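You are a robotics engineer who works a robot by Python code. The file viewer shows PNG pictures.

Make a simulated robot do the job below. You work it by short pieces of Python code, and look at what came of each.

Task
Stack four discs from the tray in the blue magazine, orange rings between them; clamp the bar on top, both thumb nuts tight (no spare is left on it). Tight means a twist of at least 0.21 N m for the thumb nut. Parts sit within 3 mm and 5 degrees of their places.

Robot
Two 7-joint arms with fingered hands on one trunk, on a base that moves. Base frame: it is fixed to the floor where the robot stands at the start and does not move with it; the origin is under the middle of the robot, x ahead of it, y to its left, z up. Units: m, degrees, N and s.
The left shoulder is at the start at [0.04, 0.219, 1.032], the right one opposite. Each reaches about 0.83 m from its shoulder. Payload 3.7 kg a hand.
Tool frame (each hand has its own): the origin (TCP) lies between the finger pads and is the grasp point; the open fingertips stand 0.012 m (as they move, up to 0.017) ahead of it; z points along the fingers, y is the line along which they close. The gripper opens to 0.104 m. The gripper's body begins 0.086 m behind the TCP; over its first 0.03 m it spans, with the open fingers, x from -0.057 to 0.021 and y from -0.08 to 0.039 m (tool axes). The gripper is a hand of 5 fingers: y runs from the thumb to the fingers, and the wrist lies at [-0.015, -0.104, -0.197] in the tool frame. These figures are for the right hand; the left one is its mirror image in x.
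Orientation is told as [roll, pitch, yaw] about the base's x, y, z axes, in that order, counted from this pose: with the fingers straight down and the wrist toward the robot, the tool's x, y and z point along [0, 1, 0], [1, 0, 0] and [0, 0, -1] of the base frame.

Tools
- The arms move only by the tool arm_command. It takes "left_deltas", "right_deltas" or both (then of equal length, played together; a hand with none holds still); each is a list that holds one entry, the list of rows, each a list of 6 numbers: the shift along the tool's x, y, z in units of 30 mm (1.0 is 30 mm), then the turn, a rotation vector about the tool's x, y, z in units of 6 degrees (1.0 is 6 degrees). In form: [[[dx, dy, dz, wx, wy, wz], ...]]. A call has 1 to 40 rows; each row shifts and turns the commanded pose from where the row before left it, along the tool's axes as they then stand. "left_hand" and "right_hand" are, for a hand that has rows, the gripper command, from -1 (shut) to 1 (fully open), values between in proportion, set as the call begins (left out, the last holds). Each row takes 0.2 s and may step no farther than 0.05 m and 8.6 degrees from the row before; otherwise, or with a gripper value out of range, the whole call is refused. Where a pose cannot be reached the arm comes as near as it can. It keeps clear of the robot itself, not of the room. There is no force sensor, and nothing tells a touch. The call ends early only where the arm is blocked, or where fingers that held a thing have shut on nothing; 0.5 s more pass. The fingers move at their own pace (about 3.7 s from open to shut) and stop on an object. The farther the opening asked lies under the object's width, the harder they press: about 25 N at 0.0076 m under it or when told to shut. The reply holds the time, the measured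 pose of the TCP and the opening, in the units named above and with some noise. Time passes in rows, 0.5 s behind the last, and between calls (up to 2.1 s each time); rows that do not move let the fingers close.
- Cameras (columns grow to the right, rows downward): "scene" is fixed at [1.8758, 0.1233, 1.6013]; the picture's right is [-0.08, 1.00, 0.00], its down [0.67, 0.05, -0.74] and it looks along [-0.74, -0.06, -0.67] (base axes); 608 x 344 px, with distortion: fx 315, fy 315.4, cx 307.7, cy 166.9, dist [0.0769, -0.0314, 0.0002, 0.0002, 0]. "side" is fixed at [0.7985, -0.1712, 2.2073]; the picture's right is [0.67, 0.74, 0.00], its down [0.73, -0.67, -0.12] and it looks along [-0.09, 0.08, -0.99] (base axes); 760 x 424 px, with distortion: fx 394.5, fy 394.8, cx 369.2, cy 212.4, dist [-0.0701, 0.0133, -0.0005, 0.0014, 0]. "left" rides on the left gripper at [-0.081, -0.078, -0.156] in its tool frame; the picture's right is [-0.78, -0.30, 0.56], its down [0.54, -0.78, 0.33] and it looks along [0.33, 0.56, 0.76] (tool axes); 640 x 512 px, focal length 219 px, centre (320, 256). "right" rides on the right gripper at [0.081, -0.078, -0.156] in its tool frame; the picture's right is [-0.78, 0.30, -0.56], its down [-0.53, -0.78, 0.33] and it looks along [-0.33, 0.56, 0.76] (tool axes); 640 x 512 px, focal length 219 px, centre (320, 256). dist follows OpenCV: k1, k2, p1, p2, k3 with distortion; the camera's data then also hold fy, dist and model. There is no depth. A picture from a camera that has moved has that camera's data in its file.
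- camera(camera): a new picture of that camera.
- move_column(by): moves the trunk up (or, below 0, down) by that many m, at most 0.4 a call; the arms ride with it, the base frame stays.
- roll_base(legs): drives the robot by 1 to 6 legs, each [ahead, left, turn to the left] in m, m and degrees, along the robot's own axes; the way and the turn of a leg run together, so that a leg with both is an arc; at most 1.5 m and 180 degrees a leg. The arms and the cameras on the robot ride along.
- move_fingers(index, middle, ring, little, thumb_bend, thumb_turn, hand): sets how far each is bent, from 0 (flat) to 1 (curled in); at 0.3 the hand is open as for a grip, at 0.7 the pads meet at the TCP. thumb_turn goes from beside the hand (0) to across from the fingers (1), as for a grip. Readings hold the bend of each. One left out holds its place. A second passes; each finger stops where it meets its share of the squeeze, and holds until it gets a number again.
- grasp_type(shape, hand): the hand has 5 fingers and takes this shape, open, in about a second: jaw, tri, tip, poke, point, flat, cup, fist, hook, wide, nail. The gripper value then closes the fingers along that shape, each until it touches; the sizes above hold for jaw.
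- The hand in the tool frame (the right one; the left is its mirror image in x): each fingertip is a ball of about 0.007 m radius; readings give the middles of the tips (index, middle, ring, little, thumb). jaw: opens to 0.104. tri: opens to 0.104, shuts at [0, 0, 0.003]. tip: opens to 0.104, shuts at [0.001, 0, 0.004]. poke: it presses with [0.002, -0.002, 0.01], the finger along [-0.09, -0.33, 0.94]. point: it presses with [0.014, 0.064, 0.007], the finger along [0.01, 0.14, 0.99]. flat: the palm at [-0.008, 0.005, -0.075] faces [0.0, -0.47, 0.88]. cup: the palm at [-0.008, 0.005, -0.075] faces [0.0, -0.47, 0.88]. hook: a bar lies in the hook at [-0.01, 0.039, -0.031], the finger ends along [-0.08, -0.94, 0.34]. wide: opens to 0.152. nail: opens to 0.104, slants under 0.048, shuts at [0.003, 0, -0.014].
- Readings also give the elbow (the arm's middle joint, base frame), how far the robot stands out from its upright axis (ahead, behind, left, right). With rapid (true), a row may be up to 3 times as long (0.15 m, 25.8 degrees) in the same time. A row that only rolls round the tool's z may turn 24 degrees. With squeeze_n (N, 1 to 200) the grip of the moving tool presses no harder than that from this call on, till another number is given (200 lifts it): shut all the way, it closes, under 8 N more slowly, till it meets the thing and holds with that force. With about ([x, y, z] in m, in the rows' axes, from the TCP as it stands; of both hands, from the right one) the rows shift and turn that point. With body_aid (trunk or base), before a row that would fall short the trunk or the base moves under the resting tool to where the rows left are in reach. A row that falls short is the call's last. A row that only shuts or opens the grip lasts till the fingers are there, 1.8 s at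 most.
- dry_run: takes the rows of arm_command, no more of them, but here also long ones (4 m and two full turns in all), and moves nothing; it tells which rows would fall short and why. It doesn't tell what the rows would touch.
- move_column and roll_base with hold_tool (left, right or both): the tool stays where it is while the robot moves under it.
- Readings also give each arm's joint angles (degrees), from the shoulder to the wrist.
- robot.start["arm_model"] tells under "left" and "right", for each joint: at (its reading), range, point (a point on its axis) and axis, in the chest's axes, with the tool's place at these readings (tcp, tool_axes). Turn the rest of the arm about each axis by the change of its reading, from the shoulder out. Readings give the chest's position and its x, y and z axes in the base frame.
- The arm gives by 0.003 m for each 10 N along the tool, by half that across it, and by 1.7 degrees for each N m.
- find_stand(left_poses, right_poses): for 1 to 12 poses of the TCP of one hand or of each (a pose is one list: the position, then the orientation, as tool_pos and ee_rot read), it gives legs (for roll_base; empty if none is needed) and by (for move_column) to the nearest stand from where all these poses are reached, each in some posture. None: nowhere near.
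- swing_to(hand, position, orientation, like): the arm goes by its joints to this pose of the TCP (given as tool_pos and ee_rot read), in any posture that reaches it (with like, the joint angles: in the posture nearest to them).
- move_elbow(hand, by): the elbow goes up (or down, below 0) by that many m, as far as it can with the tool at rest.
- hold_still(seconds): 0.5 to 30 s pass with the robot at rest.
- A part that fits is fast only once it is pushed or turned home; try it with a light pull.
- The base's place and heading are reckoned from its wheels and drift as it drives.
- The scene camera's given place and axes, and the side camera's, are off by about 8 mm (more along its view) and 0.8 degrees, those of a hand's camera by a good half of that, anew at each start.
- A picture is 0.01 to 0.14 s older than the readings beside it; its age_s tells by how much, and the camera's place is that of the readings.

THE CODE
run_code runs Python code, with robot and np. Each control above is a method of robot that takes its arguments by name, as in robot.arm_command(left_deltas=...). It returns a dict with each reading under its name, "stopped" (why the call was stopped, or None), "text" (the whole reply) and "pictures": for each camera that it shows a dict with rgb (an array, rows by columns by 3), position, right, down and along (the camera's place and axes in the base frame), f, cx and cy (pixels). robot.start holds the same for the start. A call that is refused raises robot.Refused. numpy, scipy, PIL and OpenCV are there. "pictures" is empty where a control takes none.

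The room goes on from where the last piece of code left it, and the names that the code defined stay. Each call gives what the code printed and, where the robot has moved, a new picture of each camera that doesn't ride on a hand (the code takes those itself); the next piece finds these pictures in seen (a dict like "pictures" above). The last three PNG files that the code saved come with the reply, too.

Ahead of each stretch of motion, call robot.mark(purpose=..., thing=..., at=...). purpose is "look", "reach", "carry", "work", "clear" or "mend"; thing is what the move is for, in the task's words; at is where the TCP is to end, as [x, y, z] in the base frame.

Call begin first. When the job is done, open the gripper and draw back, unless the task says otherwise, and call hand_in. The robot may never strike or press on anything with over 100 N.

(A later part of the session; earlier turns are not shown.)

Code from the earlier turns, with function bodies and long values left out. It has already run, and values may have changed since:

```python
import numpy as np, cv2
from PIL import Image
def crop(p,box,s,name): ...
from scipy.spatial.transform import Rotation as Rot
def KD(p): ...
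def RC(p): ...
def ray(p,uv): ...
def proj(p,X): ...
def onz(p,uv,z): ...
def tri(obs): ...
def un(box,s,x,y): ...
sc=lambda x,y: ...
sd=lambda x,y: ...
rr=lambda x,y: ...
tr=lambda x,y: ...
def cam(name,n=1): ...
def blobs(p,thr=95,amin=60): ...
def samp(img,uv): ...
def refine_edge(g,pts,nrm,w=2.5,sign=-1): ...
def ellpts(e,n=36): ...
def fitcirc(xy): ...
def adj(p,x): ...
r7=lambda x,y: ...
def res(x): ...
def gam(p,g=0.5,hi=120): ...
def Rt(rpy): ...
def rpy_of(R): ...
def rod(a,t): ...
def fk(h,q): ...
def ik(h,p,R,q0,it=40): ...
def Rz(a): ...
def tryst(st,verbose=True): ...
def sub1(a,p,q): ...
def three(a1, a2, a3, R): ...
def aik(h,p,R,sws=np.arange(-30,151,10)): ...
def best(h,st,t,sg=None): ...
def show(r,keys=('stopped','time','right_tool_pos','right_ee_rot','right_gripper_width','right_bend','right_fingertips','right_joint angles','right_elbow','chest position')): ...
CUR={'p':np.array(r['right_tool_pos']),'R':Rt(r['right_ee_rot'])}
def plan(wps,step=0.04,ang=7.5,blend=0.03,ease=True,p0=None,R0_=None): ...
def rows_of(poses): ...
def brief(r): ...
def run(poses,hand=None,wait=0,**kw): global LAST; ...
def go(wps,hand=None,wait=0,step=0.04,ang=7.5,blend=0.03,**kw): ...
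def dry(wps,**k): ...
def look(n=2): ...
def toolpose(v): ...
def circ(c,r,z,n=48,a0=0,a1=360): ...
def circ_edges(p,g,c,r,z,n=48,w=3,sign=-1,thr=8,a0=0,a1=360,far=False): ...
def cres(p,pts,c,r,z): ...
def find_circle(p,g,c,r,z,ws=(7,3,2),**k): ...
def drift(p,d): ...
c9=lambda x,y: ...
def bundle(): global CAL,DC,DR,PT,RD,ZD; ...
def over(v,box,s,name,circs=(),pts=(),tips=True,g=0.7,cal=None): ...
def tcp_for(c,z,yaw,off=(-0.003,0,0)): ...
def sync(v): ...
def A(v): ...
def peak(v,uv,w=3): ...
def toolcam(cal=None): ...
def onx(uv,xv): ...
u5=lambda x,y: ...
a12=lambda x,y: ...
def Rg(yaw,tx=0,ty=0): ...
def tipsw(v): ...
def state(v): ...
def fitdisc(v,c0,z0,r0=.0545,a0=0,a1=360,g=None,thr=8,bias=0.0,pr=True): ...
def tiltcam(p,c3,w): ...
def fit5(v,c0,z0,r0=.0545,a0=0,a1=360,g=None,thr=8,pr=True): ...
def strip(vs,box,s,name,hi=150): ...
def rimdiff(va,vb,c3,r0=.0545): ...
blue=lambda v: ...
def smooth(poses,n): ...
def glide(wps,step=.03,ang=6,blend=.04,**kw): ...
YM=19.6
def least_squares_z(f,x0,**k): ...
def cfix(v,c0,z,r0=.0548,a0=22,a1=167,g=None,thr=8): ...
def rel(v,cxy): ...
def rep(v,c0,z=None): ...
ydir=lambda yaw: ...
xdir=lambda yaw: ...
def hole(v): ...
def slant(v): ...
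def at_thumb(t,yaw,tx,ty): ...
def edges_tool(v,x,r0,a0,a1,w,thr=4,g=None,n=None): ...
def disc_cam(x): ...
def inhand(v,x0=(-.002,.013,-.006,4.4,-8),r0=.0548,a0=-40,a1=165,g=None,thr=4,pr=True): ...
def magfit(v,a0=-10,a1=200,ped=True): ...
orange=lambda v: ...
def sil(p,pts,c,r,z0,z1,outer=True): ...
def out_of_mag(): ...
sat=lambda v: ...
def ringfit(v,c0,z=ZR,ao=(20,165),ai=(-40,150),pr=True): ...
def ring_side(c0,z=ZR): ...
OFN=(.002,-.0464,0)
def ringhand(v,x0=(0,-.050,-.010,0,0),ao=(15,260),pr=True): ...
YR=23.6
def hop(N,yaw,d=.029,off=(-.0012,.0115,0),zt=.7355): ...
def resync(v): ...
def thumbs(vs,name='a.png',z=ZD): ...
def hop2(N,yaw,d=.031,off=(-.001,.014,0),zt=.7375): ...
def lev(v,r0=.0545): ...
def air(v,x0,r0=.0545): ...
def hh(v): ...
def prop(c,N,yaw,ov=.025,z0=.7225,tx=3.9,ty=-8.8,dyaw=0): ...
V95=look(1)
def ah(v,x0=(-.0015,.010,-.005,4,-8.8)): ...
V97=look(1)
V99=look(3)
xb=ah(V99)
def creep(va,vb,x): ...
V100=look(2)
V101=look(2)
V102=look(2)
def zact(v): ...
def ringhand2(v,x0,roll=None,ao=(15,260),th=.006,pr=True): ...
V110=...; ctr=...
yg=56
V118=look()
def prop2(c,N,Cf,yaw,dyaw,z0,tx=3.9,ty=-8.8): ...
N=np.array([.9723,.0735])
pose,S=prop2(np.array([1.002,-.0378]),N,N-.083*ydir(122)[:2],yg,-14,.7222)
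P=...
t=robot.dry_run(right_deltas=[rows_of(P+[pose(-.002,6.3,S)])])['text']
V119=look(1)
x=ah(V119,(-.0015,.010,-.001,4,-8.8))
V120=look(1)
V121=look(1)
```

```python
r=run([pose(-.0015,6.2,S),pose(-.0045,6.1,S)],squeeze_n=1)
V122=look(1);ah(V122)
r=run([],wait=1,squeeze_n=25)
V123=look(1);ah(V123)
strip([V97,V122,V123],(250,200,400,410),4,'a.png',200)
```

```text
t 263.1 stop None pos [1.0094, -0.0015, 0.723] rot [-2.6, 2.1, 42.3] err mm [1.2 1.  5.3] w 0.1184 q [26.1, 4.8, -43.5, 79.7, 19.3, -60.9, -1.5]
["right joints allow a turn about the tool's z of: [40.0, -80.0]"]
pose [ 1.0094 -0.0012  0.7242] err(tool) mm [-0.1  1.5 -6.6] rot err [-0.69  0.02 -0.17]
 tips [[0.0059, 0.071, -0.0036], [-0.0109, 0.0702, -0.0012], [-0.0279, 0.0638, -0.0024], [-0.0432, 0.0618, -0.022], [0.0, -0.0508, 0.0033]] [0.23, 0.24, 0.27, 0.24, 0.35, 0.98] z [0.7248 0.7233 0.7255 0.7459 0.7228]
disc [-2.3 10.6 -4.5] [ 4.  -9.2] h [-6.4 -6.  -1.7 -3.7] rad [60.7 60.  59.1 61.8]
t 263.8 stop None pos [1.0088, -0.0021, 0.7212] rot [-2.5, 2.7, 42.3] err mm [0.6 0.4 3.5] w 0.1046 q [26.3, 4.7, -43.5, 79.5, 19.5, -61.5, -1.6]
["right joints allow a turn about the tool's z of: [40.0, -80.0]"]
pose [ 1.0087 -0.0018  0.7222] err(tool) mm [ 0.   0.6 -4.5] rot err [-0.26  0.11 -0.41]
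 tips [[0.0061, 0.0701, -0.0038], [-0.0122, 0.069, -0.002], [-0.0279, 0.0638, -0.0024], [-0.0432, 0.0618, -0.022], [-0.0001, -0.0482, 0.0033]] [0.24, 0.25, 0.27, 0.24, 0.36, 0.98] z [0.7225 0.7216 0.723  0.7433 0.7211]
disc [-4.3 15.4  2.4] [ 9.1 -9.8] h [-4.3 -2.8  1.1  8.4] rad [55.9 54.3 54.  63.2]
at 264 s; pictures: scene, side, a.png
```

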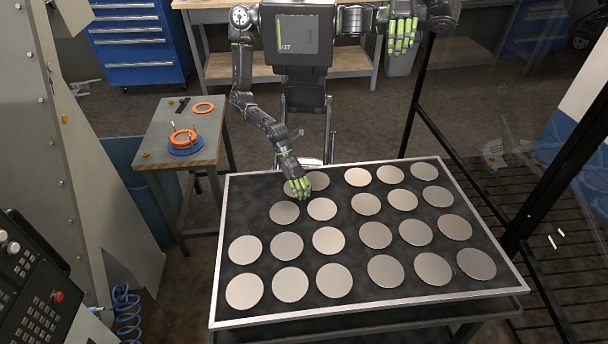

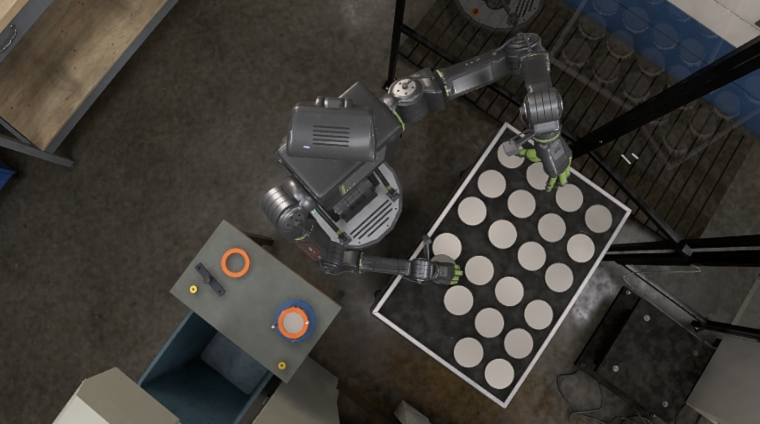

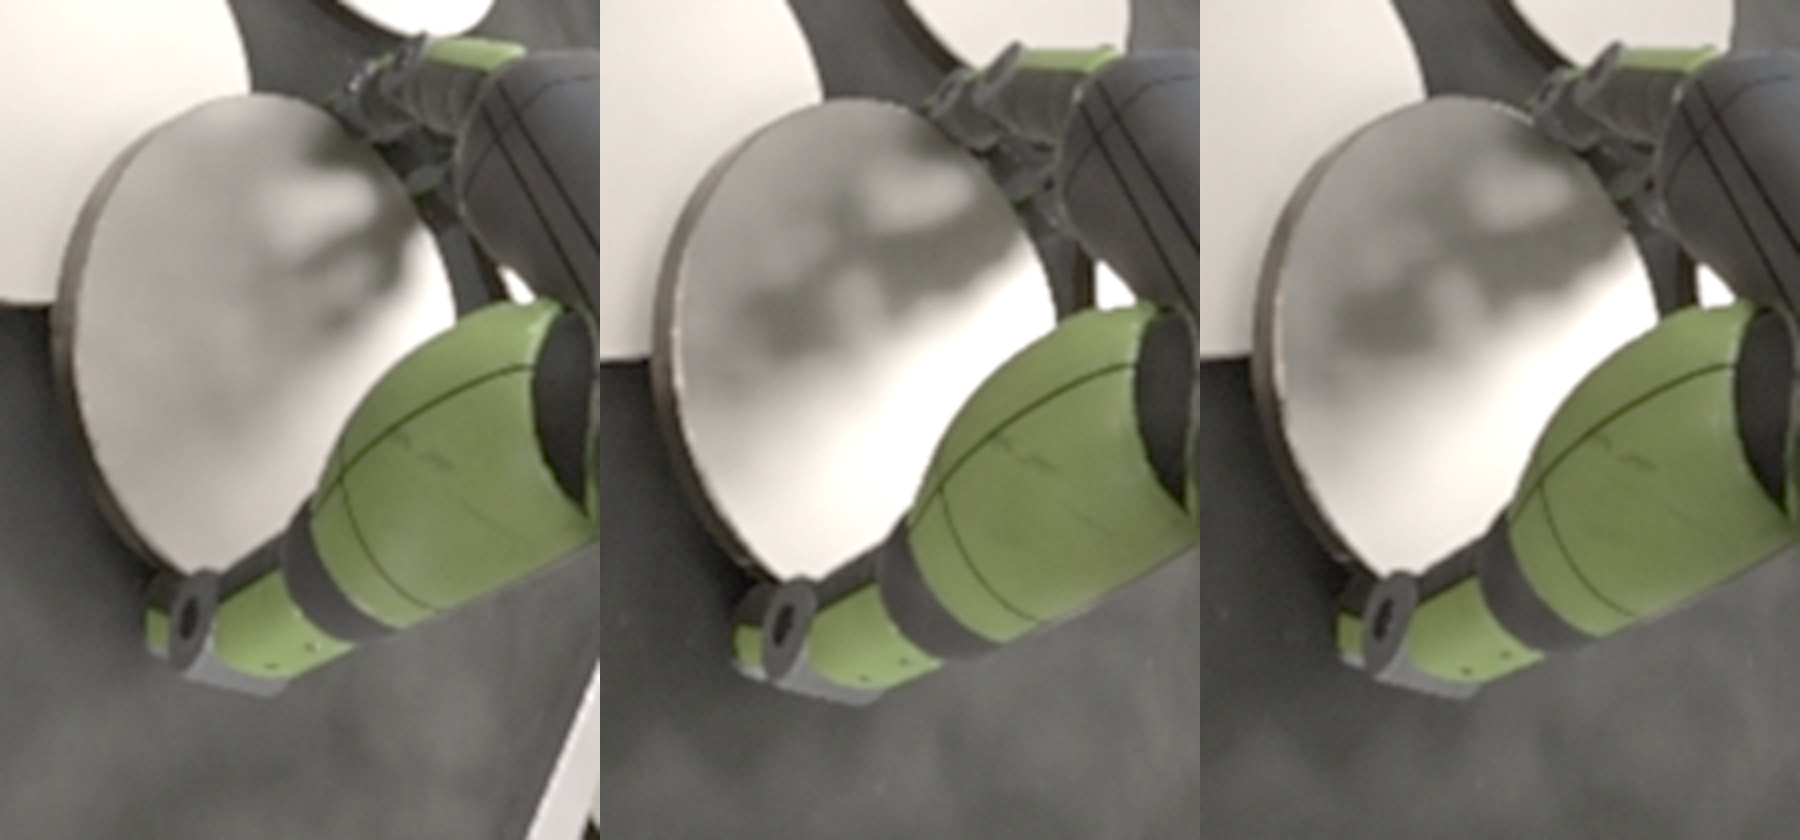

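```python
robot.mark(purpose='carry',thing='disc',at=[.78,-.528,.774])
r=glide([(CUR['p']+[.001,-.003,.024],Rg(41,3.3,-6),.009),(np.array([1.005,-.175,.77]),Rg(32,4.4,-9.3),.026)],blend=.015)
V124=look(2);x124=ah(V124);creep(V99,V124,xb)
strip([V123,V124,V99],(250,200,400,410),4,'a.png',200)
```

```text
t 267.0 stop None pos [1.0052, -0.177, 0.7676] rot [-9.4, 4.5, 31.7] err mm [ 0.2 -2.  -2.4] w 0.1039 q [21.7, 27.0, -36.6, 101.3, 23.1, -70.3, 4.1]
["right joints allow a turn about the tool's z of: [100.0, -180.0]"]
pose [ 1.0054 -0.1753  0.7698] err(tool) mm [-0.5  0.2  0.2] rot err [ 0.08 -0.14 -0.13]
 tips [[0.0061, 0.0701, -0.0038], [-0.0113, 0.0684, -0.0026], [-0.0279, 0.0638, -0.0024], [-0.0432, 0.0618, -0.022], [-0.0001, -0.0467, 0.0032]] [0.24, 0.25, 0.27, 0.24, 0.39, 0.98] z [0.7671 0.7689 0.7718 0.7937 0.7704]
disc [-2.1 11.4 -4. ] [ 5.  -9.1] h [-6.5 -4.8 -2.  -2.3] rad [58.9 57.5 58.4 58.5]
edge shift px [ 0.58 -0.14 -0.24 -0.25]
at 267 s; pictures: scene, side, a.png
```

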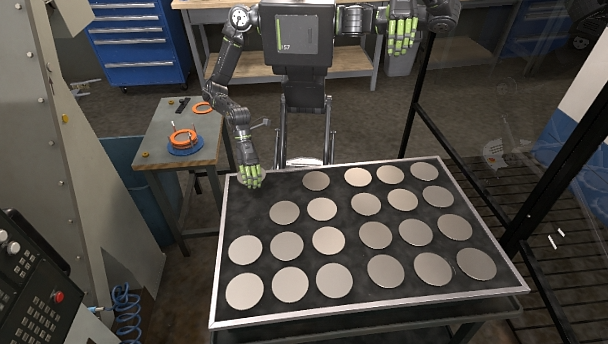

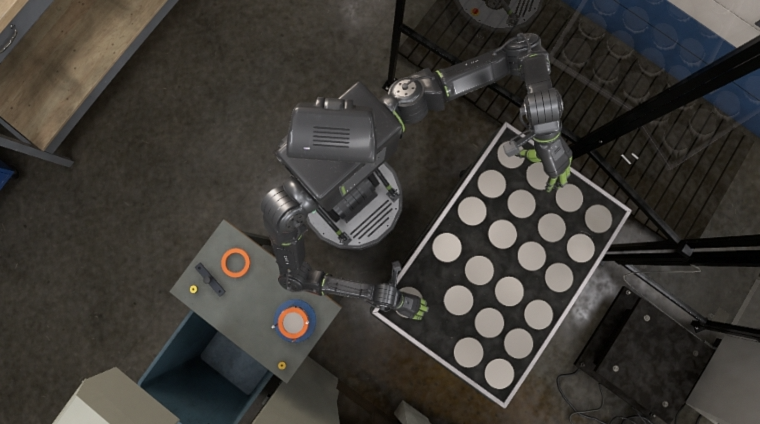

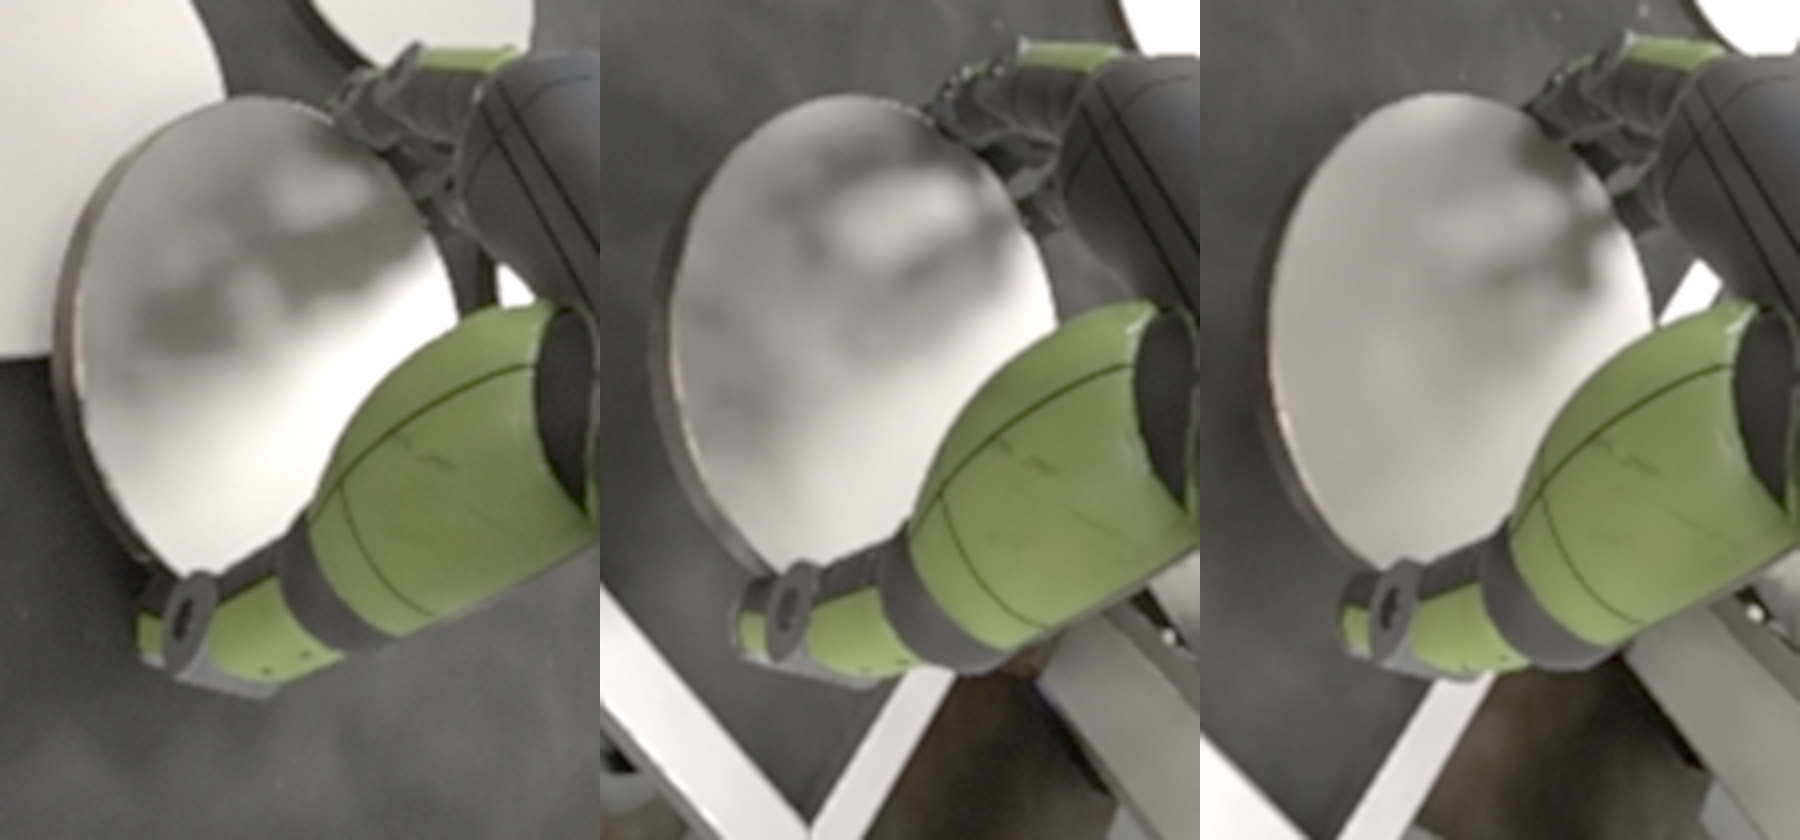

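```python
H=np.array([.7797,-.5284,.836])
r=glide([(np.array([.87,-.395,.842]),Rg(23,4.5,-9.5),.03),(H,Rg(YM,4.5,-9.5),.03)],blend=.06)
V125=look(2);state(V125);magfit(V125,ped=False)
strip([V100,V125],(190,200,420,450),3.6,'a.png',255)
```

```text
t 271.7 stop None pos [0.7794, -0.5282, 0.8344] rot [-9.1, 4.4, 19.3] err mm [-0.3  0.2 -1.6] w 0.1034 q [-50.0, 43.8, 46.9, 116.9, 69.4, -59.5, -34.4]
["right joints allow a turn about the tool's z of: [300.0, -300.0]"]
pose [ 0.7799 -0.5281  0.8353] err(tool) mm [0.4 0.3 0.6] rot err [-0.05  0.23 -0.06]
 tips [[0.0061, 0.0701, -0.0038], [-0.0113, 0.0684, -0.0026], [-0.0267, 0.0634, -0.0013], [-0.0432, 0.0618, -0.022], [-0.0001, -0.0467, 0.0032]] [0.24, 0.25, 0.27, 0.24, 0.39, 0.98] z [0.8326 0.8344 0.8359 0.8591 0.8358]
mag [ 0.7905 -0.524 ] 0.0782 71 0.26 rel [ 0.3 11.4]
at 272 s; pictures: scene, side, a.png
```

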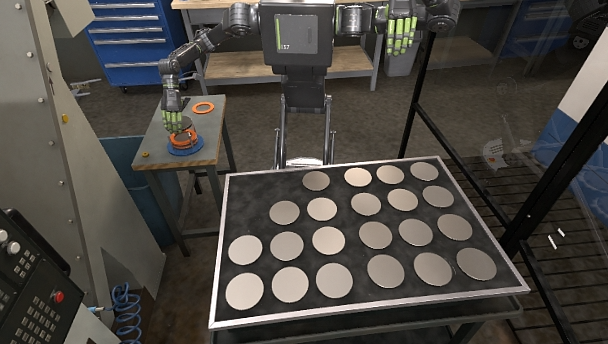

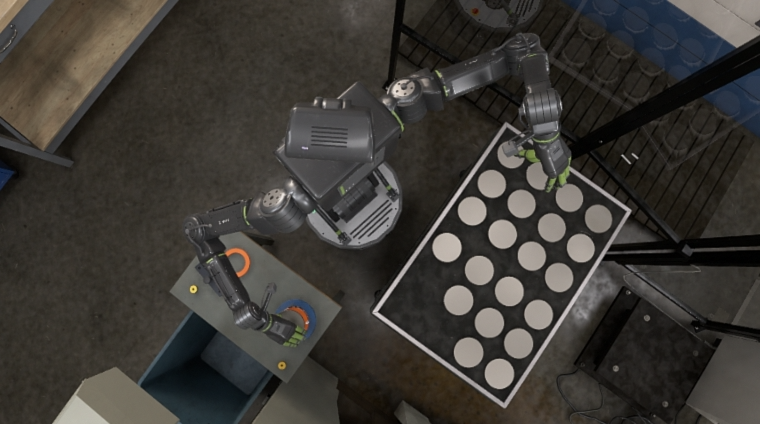

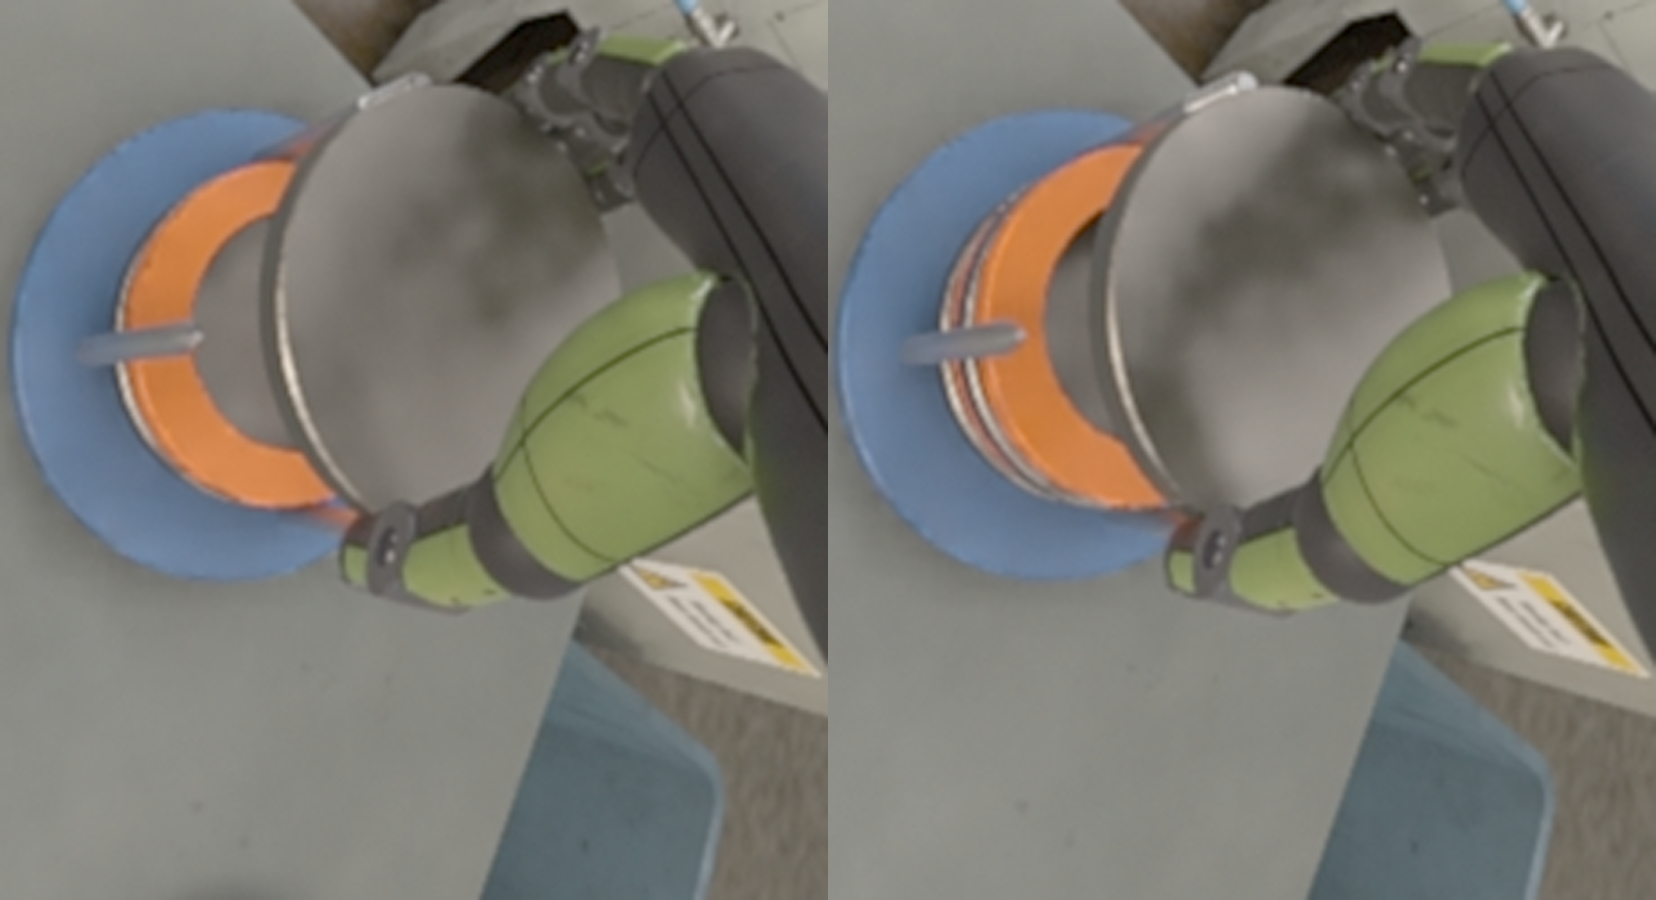

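```python
p=CUR['p']+[-.0002,0,0];R=CUR['R']
r=run([(np.r_[p[:2],z],R) for z in(.833,.829,.825,.821,.818)])
V126=look(1);state(V126)
strip([V101,V126],(190,200,420,450),3.6,'a.png',255)
assert zact(V126)<.8195 and abs(rpy_of(toolpose(V126)[1])[1]-4.45)<.5
r=glide([(np.r_[p[:2],.7725],R,.009)])
V127=look(2);state(V127);print(zact(V127))
strip([V102,V127],(190,200,420,450),3.6,'a.png',255)
```

```text
t 273.1 stop None pos [0.7798, -0.5283, 0.8166] rot [-9.1, 4.4, 19.3] err mm [ 0.3  0.1 -1.4] w 0.1038 q [-49.1, 43.2, 44.0, 115.0, 68.2, -57.3, -35.7]
["right joints allow a turn about the tool's z of: [310.0, -180.0]"]
pose [ 0.7792 -0.5279  0.8168] err(tool) mm [ 0.8 -0.   1.1] rot err [-0.03  0.21 -0.09]
 tips [[0.0061, 0.0701, -0.0038], [-0.0113, 0.0684, -0.0026], [-0.0267, 0.0634, -0.0013], [-0.0432, 0.0618, -0.022], [-0.0001, -0.0467, 0.0032]] [0.24, 0.25, 0.27, 0.24, 0.39, 0.98] z [0.8141 0.8159 0.8174 0.8406 0.8173]
t 275.0 stop None pos [0.7792, -0.5285, 0.7743] rot [-9.5, 3.7, 19.3] err mm [-0.3 -0.1  1.8] w 0.1039 q [-46.2, 41.4, 37.2, 109.9, 66.2, -51.7, -39.6]
["right joints allow a turn about the tool's z of: [100.0, -180.0]"]
pose [ 0.7796 -0.5276  0.7756] err(tool) mm [ 0.2  0.1 -3.2] rot err [-0.69 -0.08  0.01]
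 tips [[0.0061, 0.0701, -0.0038], [-0.0113, 0.0684, -0.0026], [-0.0277, 0.0639, -0.0022], [-0.0432, 0.0618, -0.022], [0.0007, -0.0466, 0.0032]] [0.24, 0.25, 0.27, 0.24, 0.39, 0.98] z [0.7737 0.7755 0.7781 0.8003 0.7754]
0.7749495776578045
at 275 s; pictures: scene, side, a.png
```

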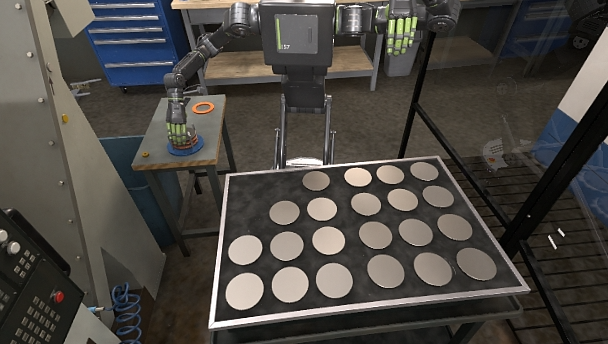

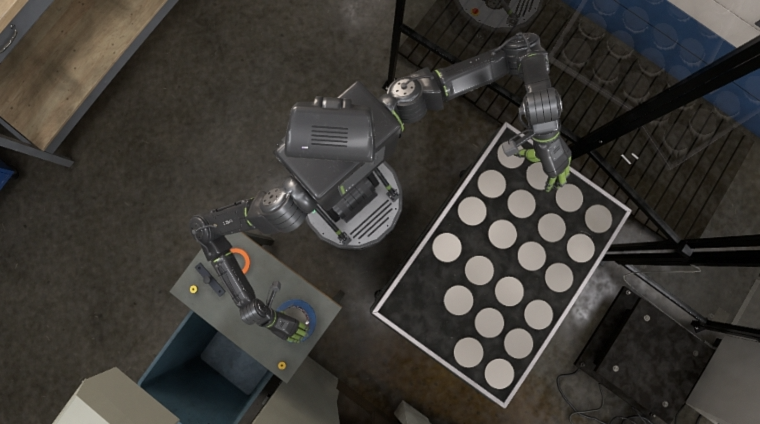

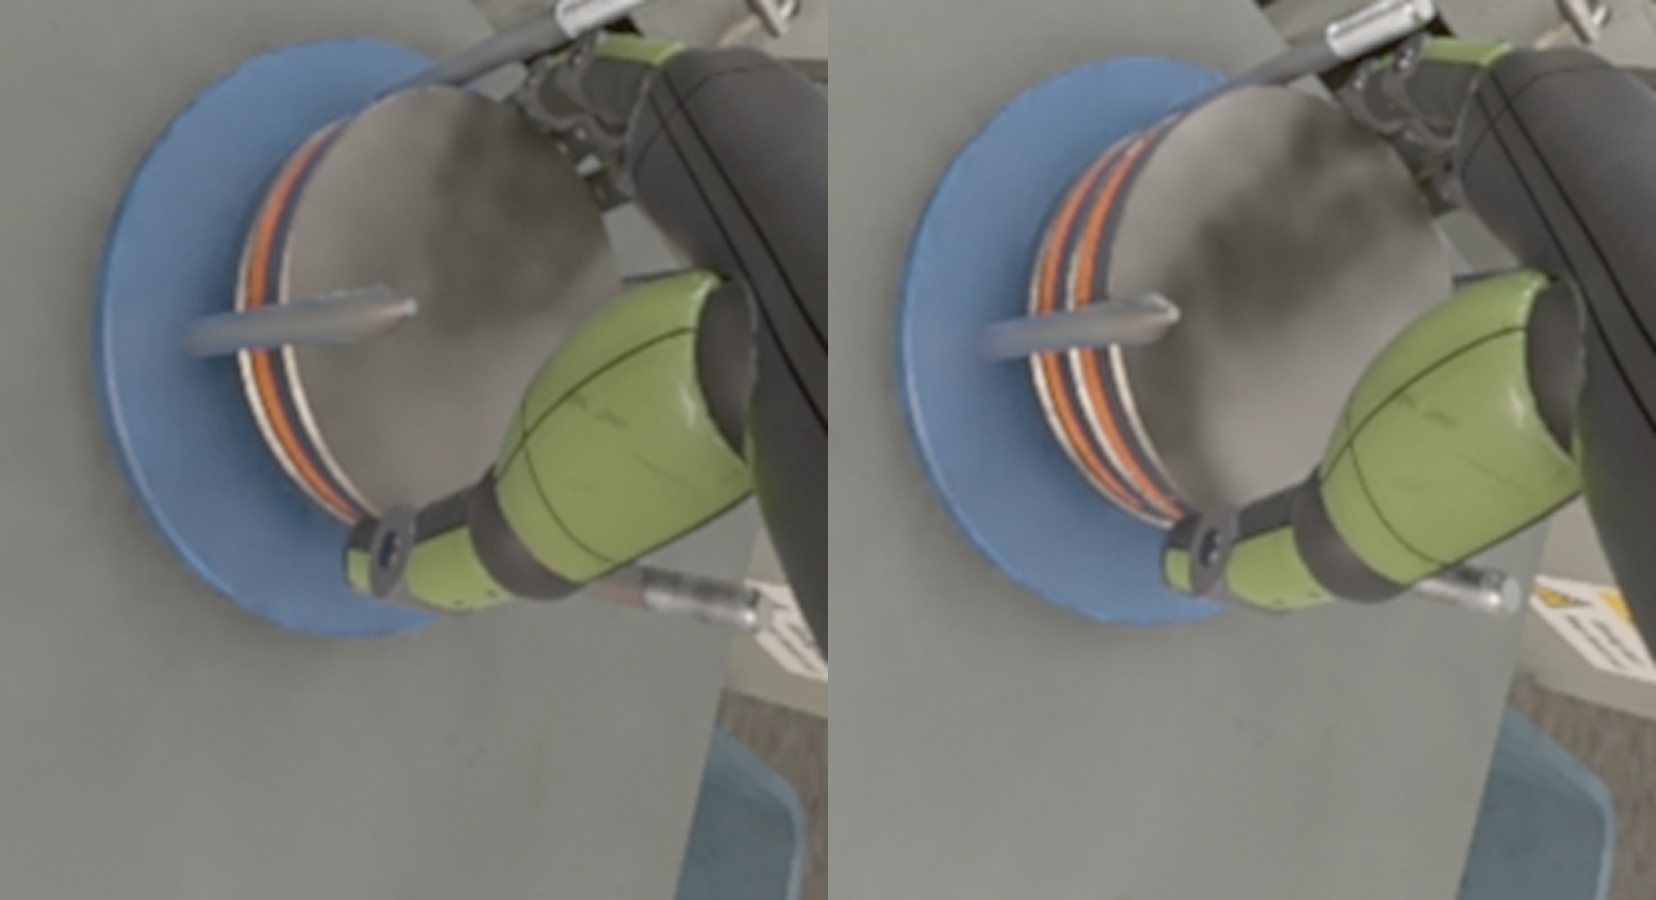

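```python
robot.mark(purpose='clear',thing='disc',at=[.78,-.528,.848])
r=run([],hand=.86,wait=1)
assert r['right_gripper_width']>.135
r=glide(out_of_mag(),blend=.01)
V128=look(2)
c=np.array([.4828,-.5495]);yr=6
g=tcp_for(c,.7152,yr,OFN)
robot.mark(purpose='reach',thing='orange ring',at=list(map(float,g)))
r=robot.grasp_type(shape='nail',hand='right');LAST=r
w=[(np.r_[g[:2]+[.08,.005],.845],Rg(yr+4,.5,-1.5),.034),(np.r_[g[:2],.742],Rg(yr),.028)];dry(w)
r=glide(w,blend=.06,hand=2*.03/.104-1,squeeze_n=200)
V129=look(3);state(V129);c=ringfit(V129,c,ao=(20,250),ai=(20,250))
Image.fromarray(gam(V129,.7,255).astype(np.uint8)).save('b.png')
strip([V128,V129],(170,200,420,480),3.2,'a.png',255)
```

```text
t 277.3 stop None pos [0.7782, -0.527, 0.7711] rot [-9.3, 4.4, 19.2] err mm [-1.3  1.4 -1.4] w 0.1426 q [-46.1, 41.4, 36.7, 109.6, 65.9, -51.7, -39.5]
["right joints allow a turn about the tool's z of: [100.0, -180.0]"]
t 279.1 stop None pos [0.7806, -0.528, 0.8474] rot [-7.1, 3.0, 19.6] err mm [-0.8 -0.3 -0.6] w 0.1426 q [-48.6, 43.3, 49.5, 115.9, 73.6, -62.6, -36.4]
["right joints allow a turn about the tool's z of: [300.0, -190.0]"]
every row is in reach
right fingertips at the last pose, as now bent (base frame): [[0.587, -0.54, 0.738], [0.527, -0.556, 0.785], [0.525, -0.572, 0.791], [0.525, -0.584, 0.799], [0.47, -0.552, 0.738]]
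t 283.9 stop None pos [0.5289, -0.545, 0.74] rot [-0.1, -0.4, 6.3] err mm [-0.3  1.6 -2. ] w 0.0303 q [-49.2, 5.7, 70.6, 97.0, 84.6, -75.3, -81.1]
["right joints allow a turn about the tool's z of: [50.0, -150.0]"]
pose [ 0.527  -0.545   0.7407] err(tool) mm [ 1.9 -2.   1.3] rot err [-0.27 -0.23 -0.2 ]
 tips [[0.0021, 0.0228, -0.0144], [-0.0095, -0.0042, -0.0474], [-0.0246, -0.0074, -0.0565], [-0.0373, -0.0072, -0.0612], [0.0022, -0.0229, -0.015]] [0.7, 0.93, 0.95, 0.96, 0.5, 1.0] z [0.7552 0.7881 0.7973 0.802  0.7556]
ring [ 0.4804 -0.5504] res 0.72 rel [ -0.4 -46.9]
at 284 s; pictures: scene, side, b.png, a.png
```

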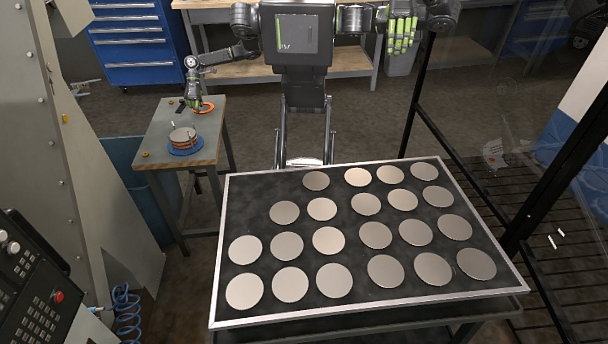

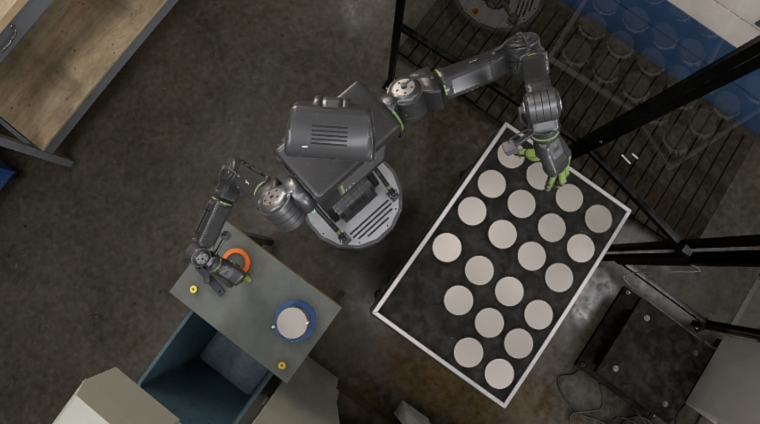

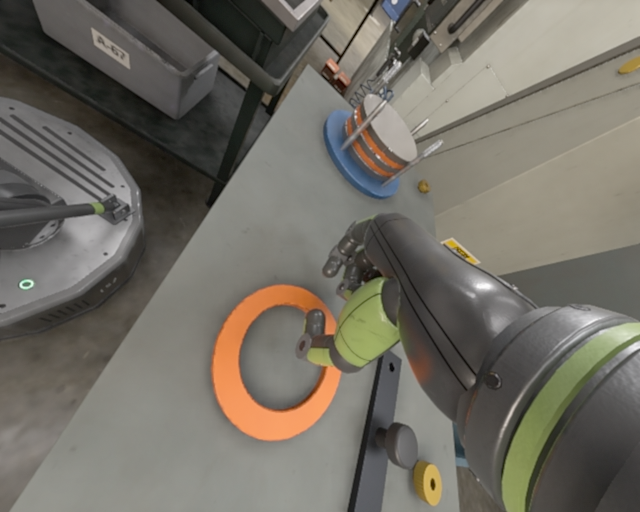

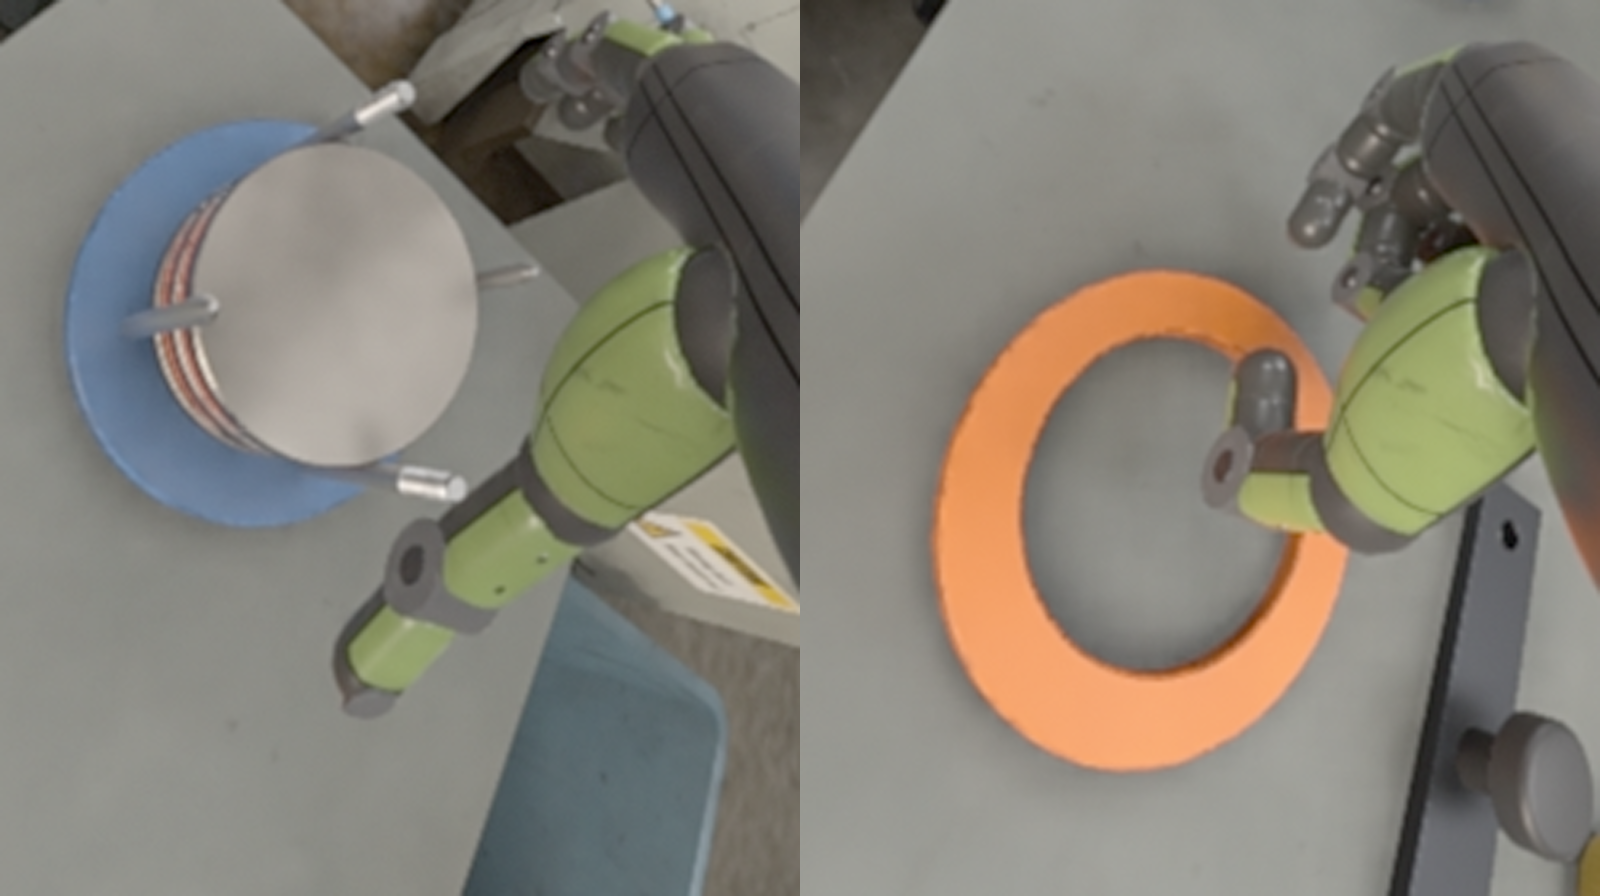

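```python
p=CUR['p']-.0018*xdir(yr)-.0004*ydir(yr)
r=run([(np.r_[p[:2],z],Rg(yr)) for z in(.736,.728,.720,.7160)])
V130=look(3);state(V130);c=ringfit(V130,c,ao=(20,250),ai=(20,250));print(zact(V130));x=ringhand2(V130,(.002,-.047,-.01,0,0),0)
assert zact(V130)<.7162 and x[2]<-.0085
r=run([],hand=-1,wait=1,squeeze_n=5)
V131=look(2);state(V131);x=ringhand2(V131,x,0)
robot.mark(purpose='carry',thing='orange ring',at=[0.835,-0.505,0.776])
p=CUR['p'].copy()
r=run([(p+[0,0,z],Rg(yr,t)) for z,t in((.003,0),(.008,0),(.015,.5),(.023,2),(.029,3.5))])
V132=look(3);state(V132);x132=ringhand2(V132,(0,-.048,-.003,6,0),0)
strip([V131,V132],(180,230,430,490),3,'a.png',255)
```

```text
t 285.0 stop None pos [0.5308, -0.5465, 0.712] rot [-0.1, -0.4, 6.2] err mm [ 1.9  2.  -4. ] w 0.0304 q [-46.9, 6.5, 68.8, 92.2, 83.5, -73.5, -84.4]
["right joints allow a turn about the tool's z of: [50.0, -150.0]"]
pose [ 0.5295 -0.5482  0.7139] err(tool) mm [0.2 0.6 2.1] rot err [-0.31 -0.35 -0.14]
 tips [[0.0021, 0.0228, -0.0144], [-0.0095, -0.0042, -0.0474], [-0.0246, -0.0074, -0.0565], [-0.0373, -0.0072, -0.0612], [0.0022, -0.0229, -0.015]] [0.71, 0.93, 0.95, 0.96, 0.5, 1.0] z [0.7284 0.7614 0.7705 0.7753 0.7288]
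ring [ 0.4814 -0.5499] res 0.84 rel [  3.4 -48.1]
0.712960581573532
ring in hand [  2.5 -48.8 -11.3] [0.3 0. ] 96 87 1.03
t 287.1 stop None pos [0.5298, -0.548, 0.7133] rot [-0.1, -0.3, 6.2] err mm [ 0.9  0.5 -2.7] w 0.0105 q [-46.9, 6.4, 68.8, 92.3, 83.5, -73.6, -84.3]
["right joints allow a turn about the tool's z of: [50.0, -150.0]"]
pose [ 0.5292 -0.548   0.7145] err(tool) mm [0.4 0.3 1.5] rot err [-0.21 -0.32 -0.21]
 tips [[0.0039, 0.008, -0.014], [-0.0093, -0.0035, -0.0529], [-0.0252, -0.0066, -0.0597], [-0.0356, -0.008, -0.0656], [0.0034, -0.0176, -0.0151]] [0.75, 0.96, 0.98, 0.99, 0.5, 1.0] z [0.7285 0.7675 0.7744 0.7803 0.7296]
ring in hand [  2.7 -51.1 -11.3] [0.3 0. ] 96 87 1.05
t 288.6 stop None pos [0.5285, -0.5488, 0.7432] rot [0.2, 3.4, 6.1] err mm [-0.4 -0.3 -1.8] w 0.0101 q [-50.1, 7.2, 69.4, 99.0, 81.3, -75.0, -76.5]
["right joints allow a turn about the tool's z of: [50.0, -160.0]"]
pose [ 0.5287 -0.5484  0.7438] err(tool) mm [ 0.1 -0.1  1.2] rot err [-0.13  0.05 -0.05]
 tips [[0.0039, 0.008, -0.014], [-0.0084, -0.0033, -0.057], [-0.0249, -0.0059, -0.0638], [-0.0372, -0.0068, -0.0697], [0.0034, -0.0176, -0.0151]] [0.75, 1.0, 1.0, 1.0, 0.5, 1.0] z [0.7573 0.8009 0.8078 0.8138 0.7599]
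ring in hand [  2.8 -50.4   1.4] [10.4  0. ] 96 96 1.11
at 289 s; pictures: scene, side, a.png
```

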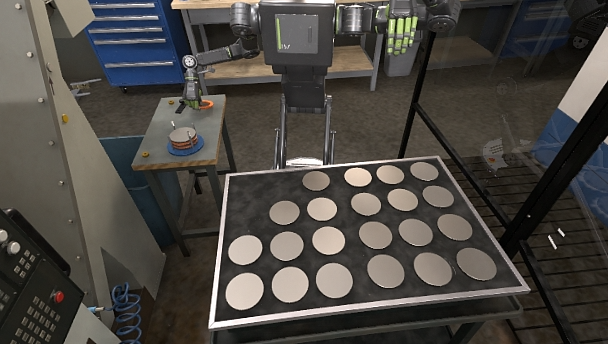

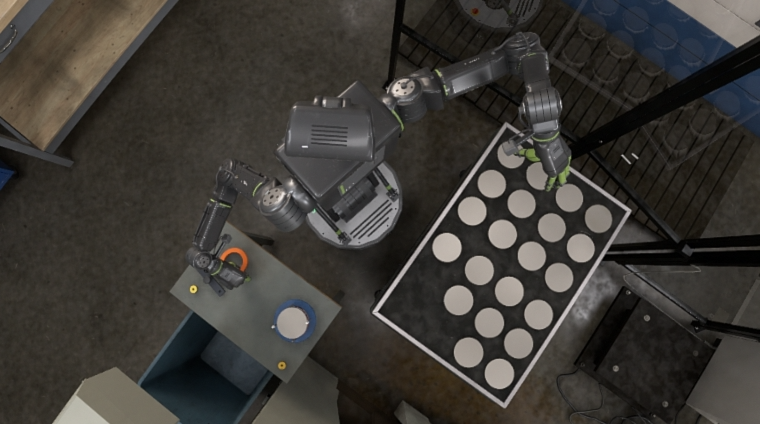

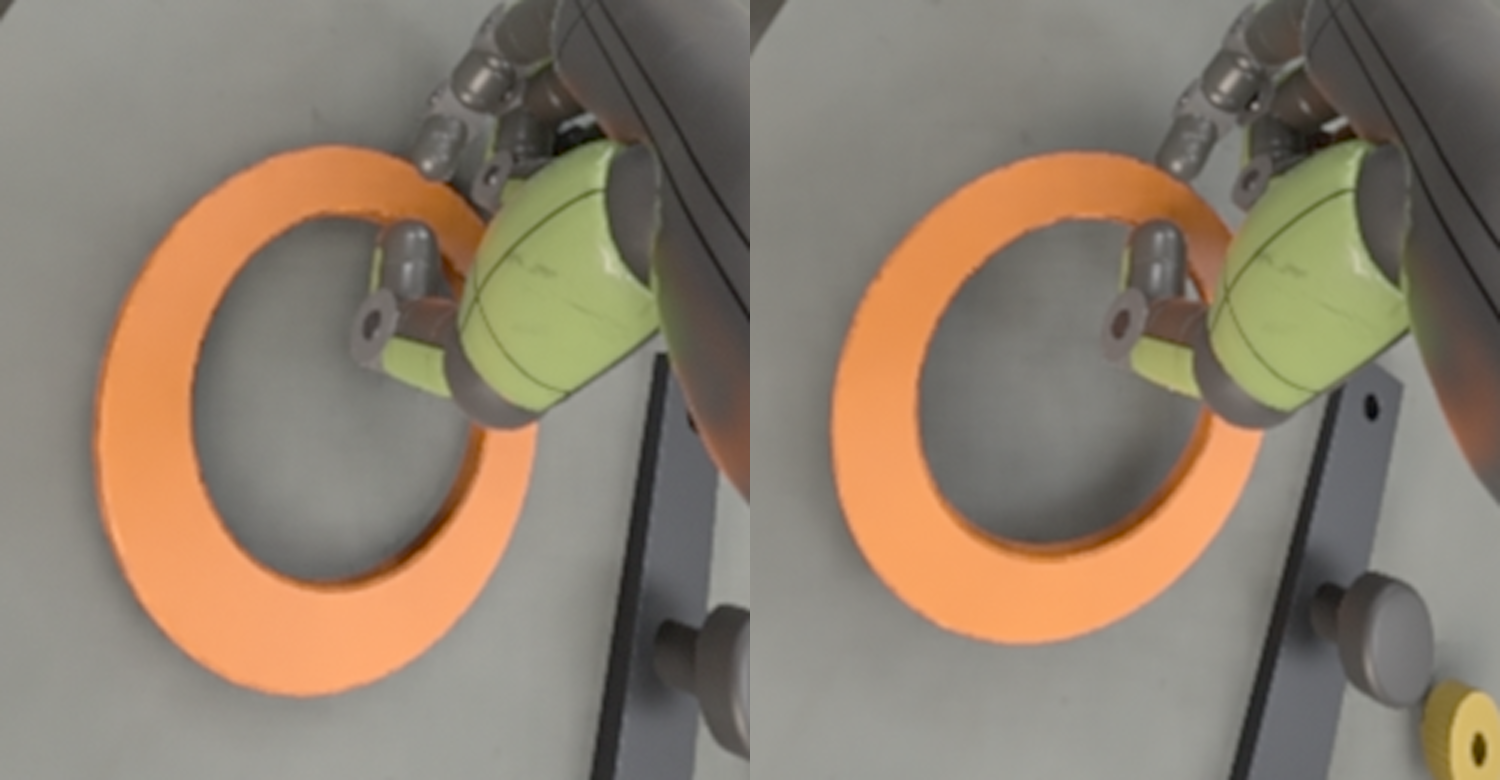

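```python
print(ringhand2(V132,x132))
tx=x132[3]-.5;R=Rg(YR,tx,0);o=R@x132[:3]
h=np.r_[ctr[:2]+.0006*ydir(YR)[:2],.846]-o;print(h)
w=[(CUR['p']+[.09,.008,.095],Rg(yr+6,tx,0),.024),(h,R,.03)];dry(w)
r=glide(w,blend=.05)
V133=look();state(V133);x133=ringhand2(V133,x132,0);magfit(V133,ped=False)
print('ring rel',(Rt([0,0,rpy_of(toolpose(V133)[1])[2]]).T@toolpose(V133)[1]@x133[:3]*1e3).round(1))
strip([V110,V133],(180,230,430,490),3,'a.png',255)
```

```text
ring in hand [  2.8 -50.4   4.4] [11.3  6.1] 96 96 0.7
[ 0.0028 -0.0504  0.0044 11.3293  6.1293]
[ 0.8385 -0.5074  0.8387]
every row is in reach
right fingertips at the last pose, as now bent (base frame): [[0.846, -0.5, 0.849], [0.848, -0.513, 0.894], [0.853, -0.528, 0.901], [0.859, -0.539, 0.906], [0.823, -0.511, 0.855]]
t 293.2 stop None pos [0.8387, -0.5057, 0.8352] rot [0.2, 9.4, 23.7] err mm [ 0.2  1.7 -3.5] w 0.0096 q [-22.4, 46.9, 33.5, 106.5, 67.5, -80.1, -32.5]
["right joints allow a turn about the tool's z of: [270.0, -160.0]"]
pose [ 0.8378 -0.506   0.835 ] err(tool) mm [1.5 0.5 3.6] rot err [-0.37  0.04 -0.01]
 tips [[0.0036, 0.0087, -0.0127], [-0.0084, -0.0033, -0.057], [-0.025, -0.0052, -0.064], [-0.0372, -0.0068, -0.0697], [0.0026, -0.018, -0.015]] [0.75, 1.0, 1.0, 1.0, 0.5, 1.0] z [0.8461 0.8918 0.899  0.9049 0.8528]
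ring in hand [ -0.  -50.5  -2.3] [4.1 0. ] 96 88 1.45
mag [ 0.79  -0.524] 0.0785 67 0.16 rel [  2.7 -51. ]
ring rel [ -0.  -49.4 -10.6]
at 293 s; pictures: scene, side, a.png
```

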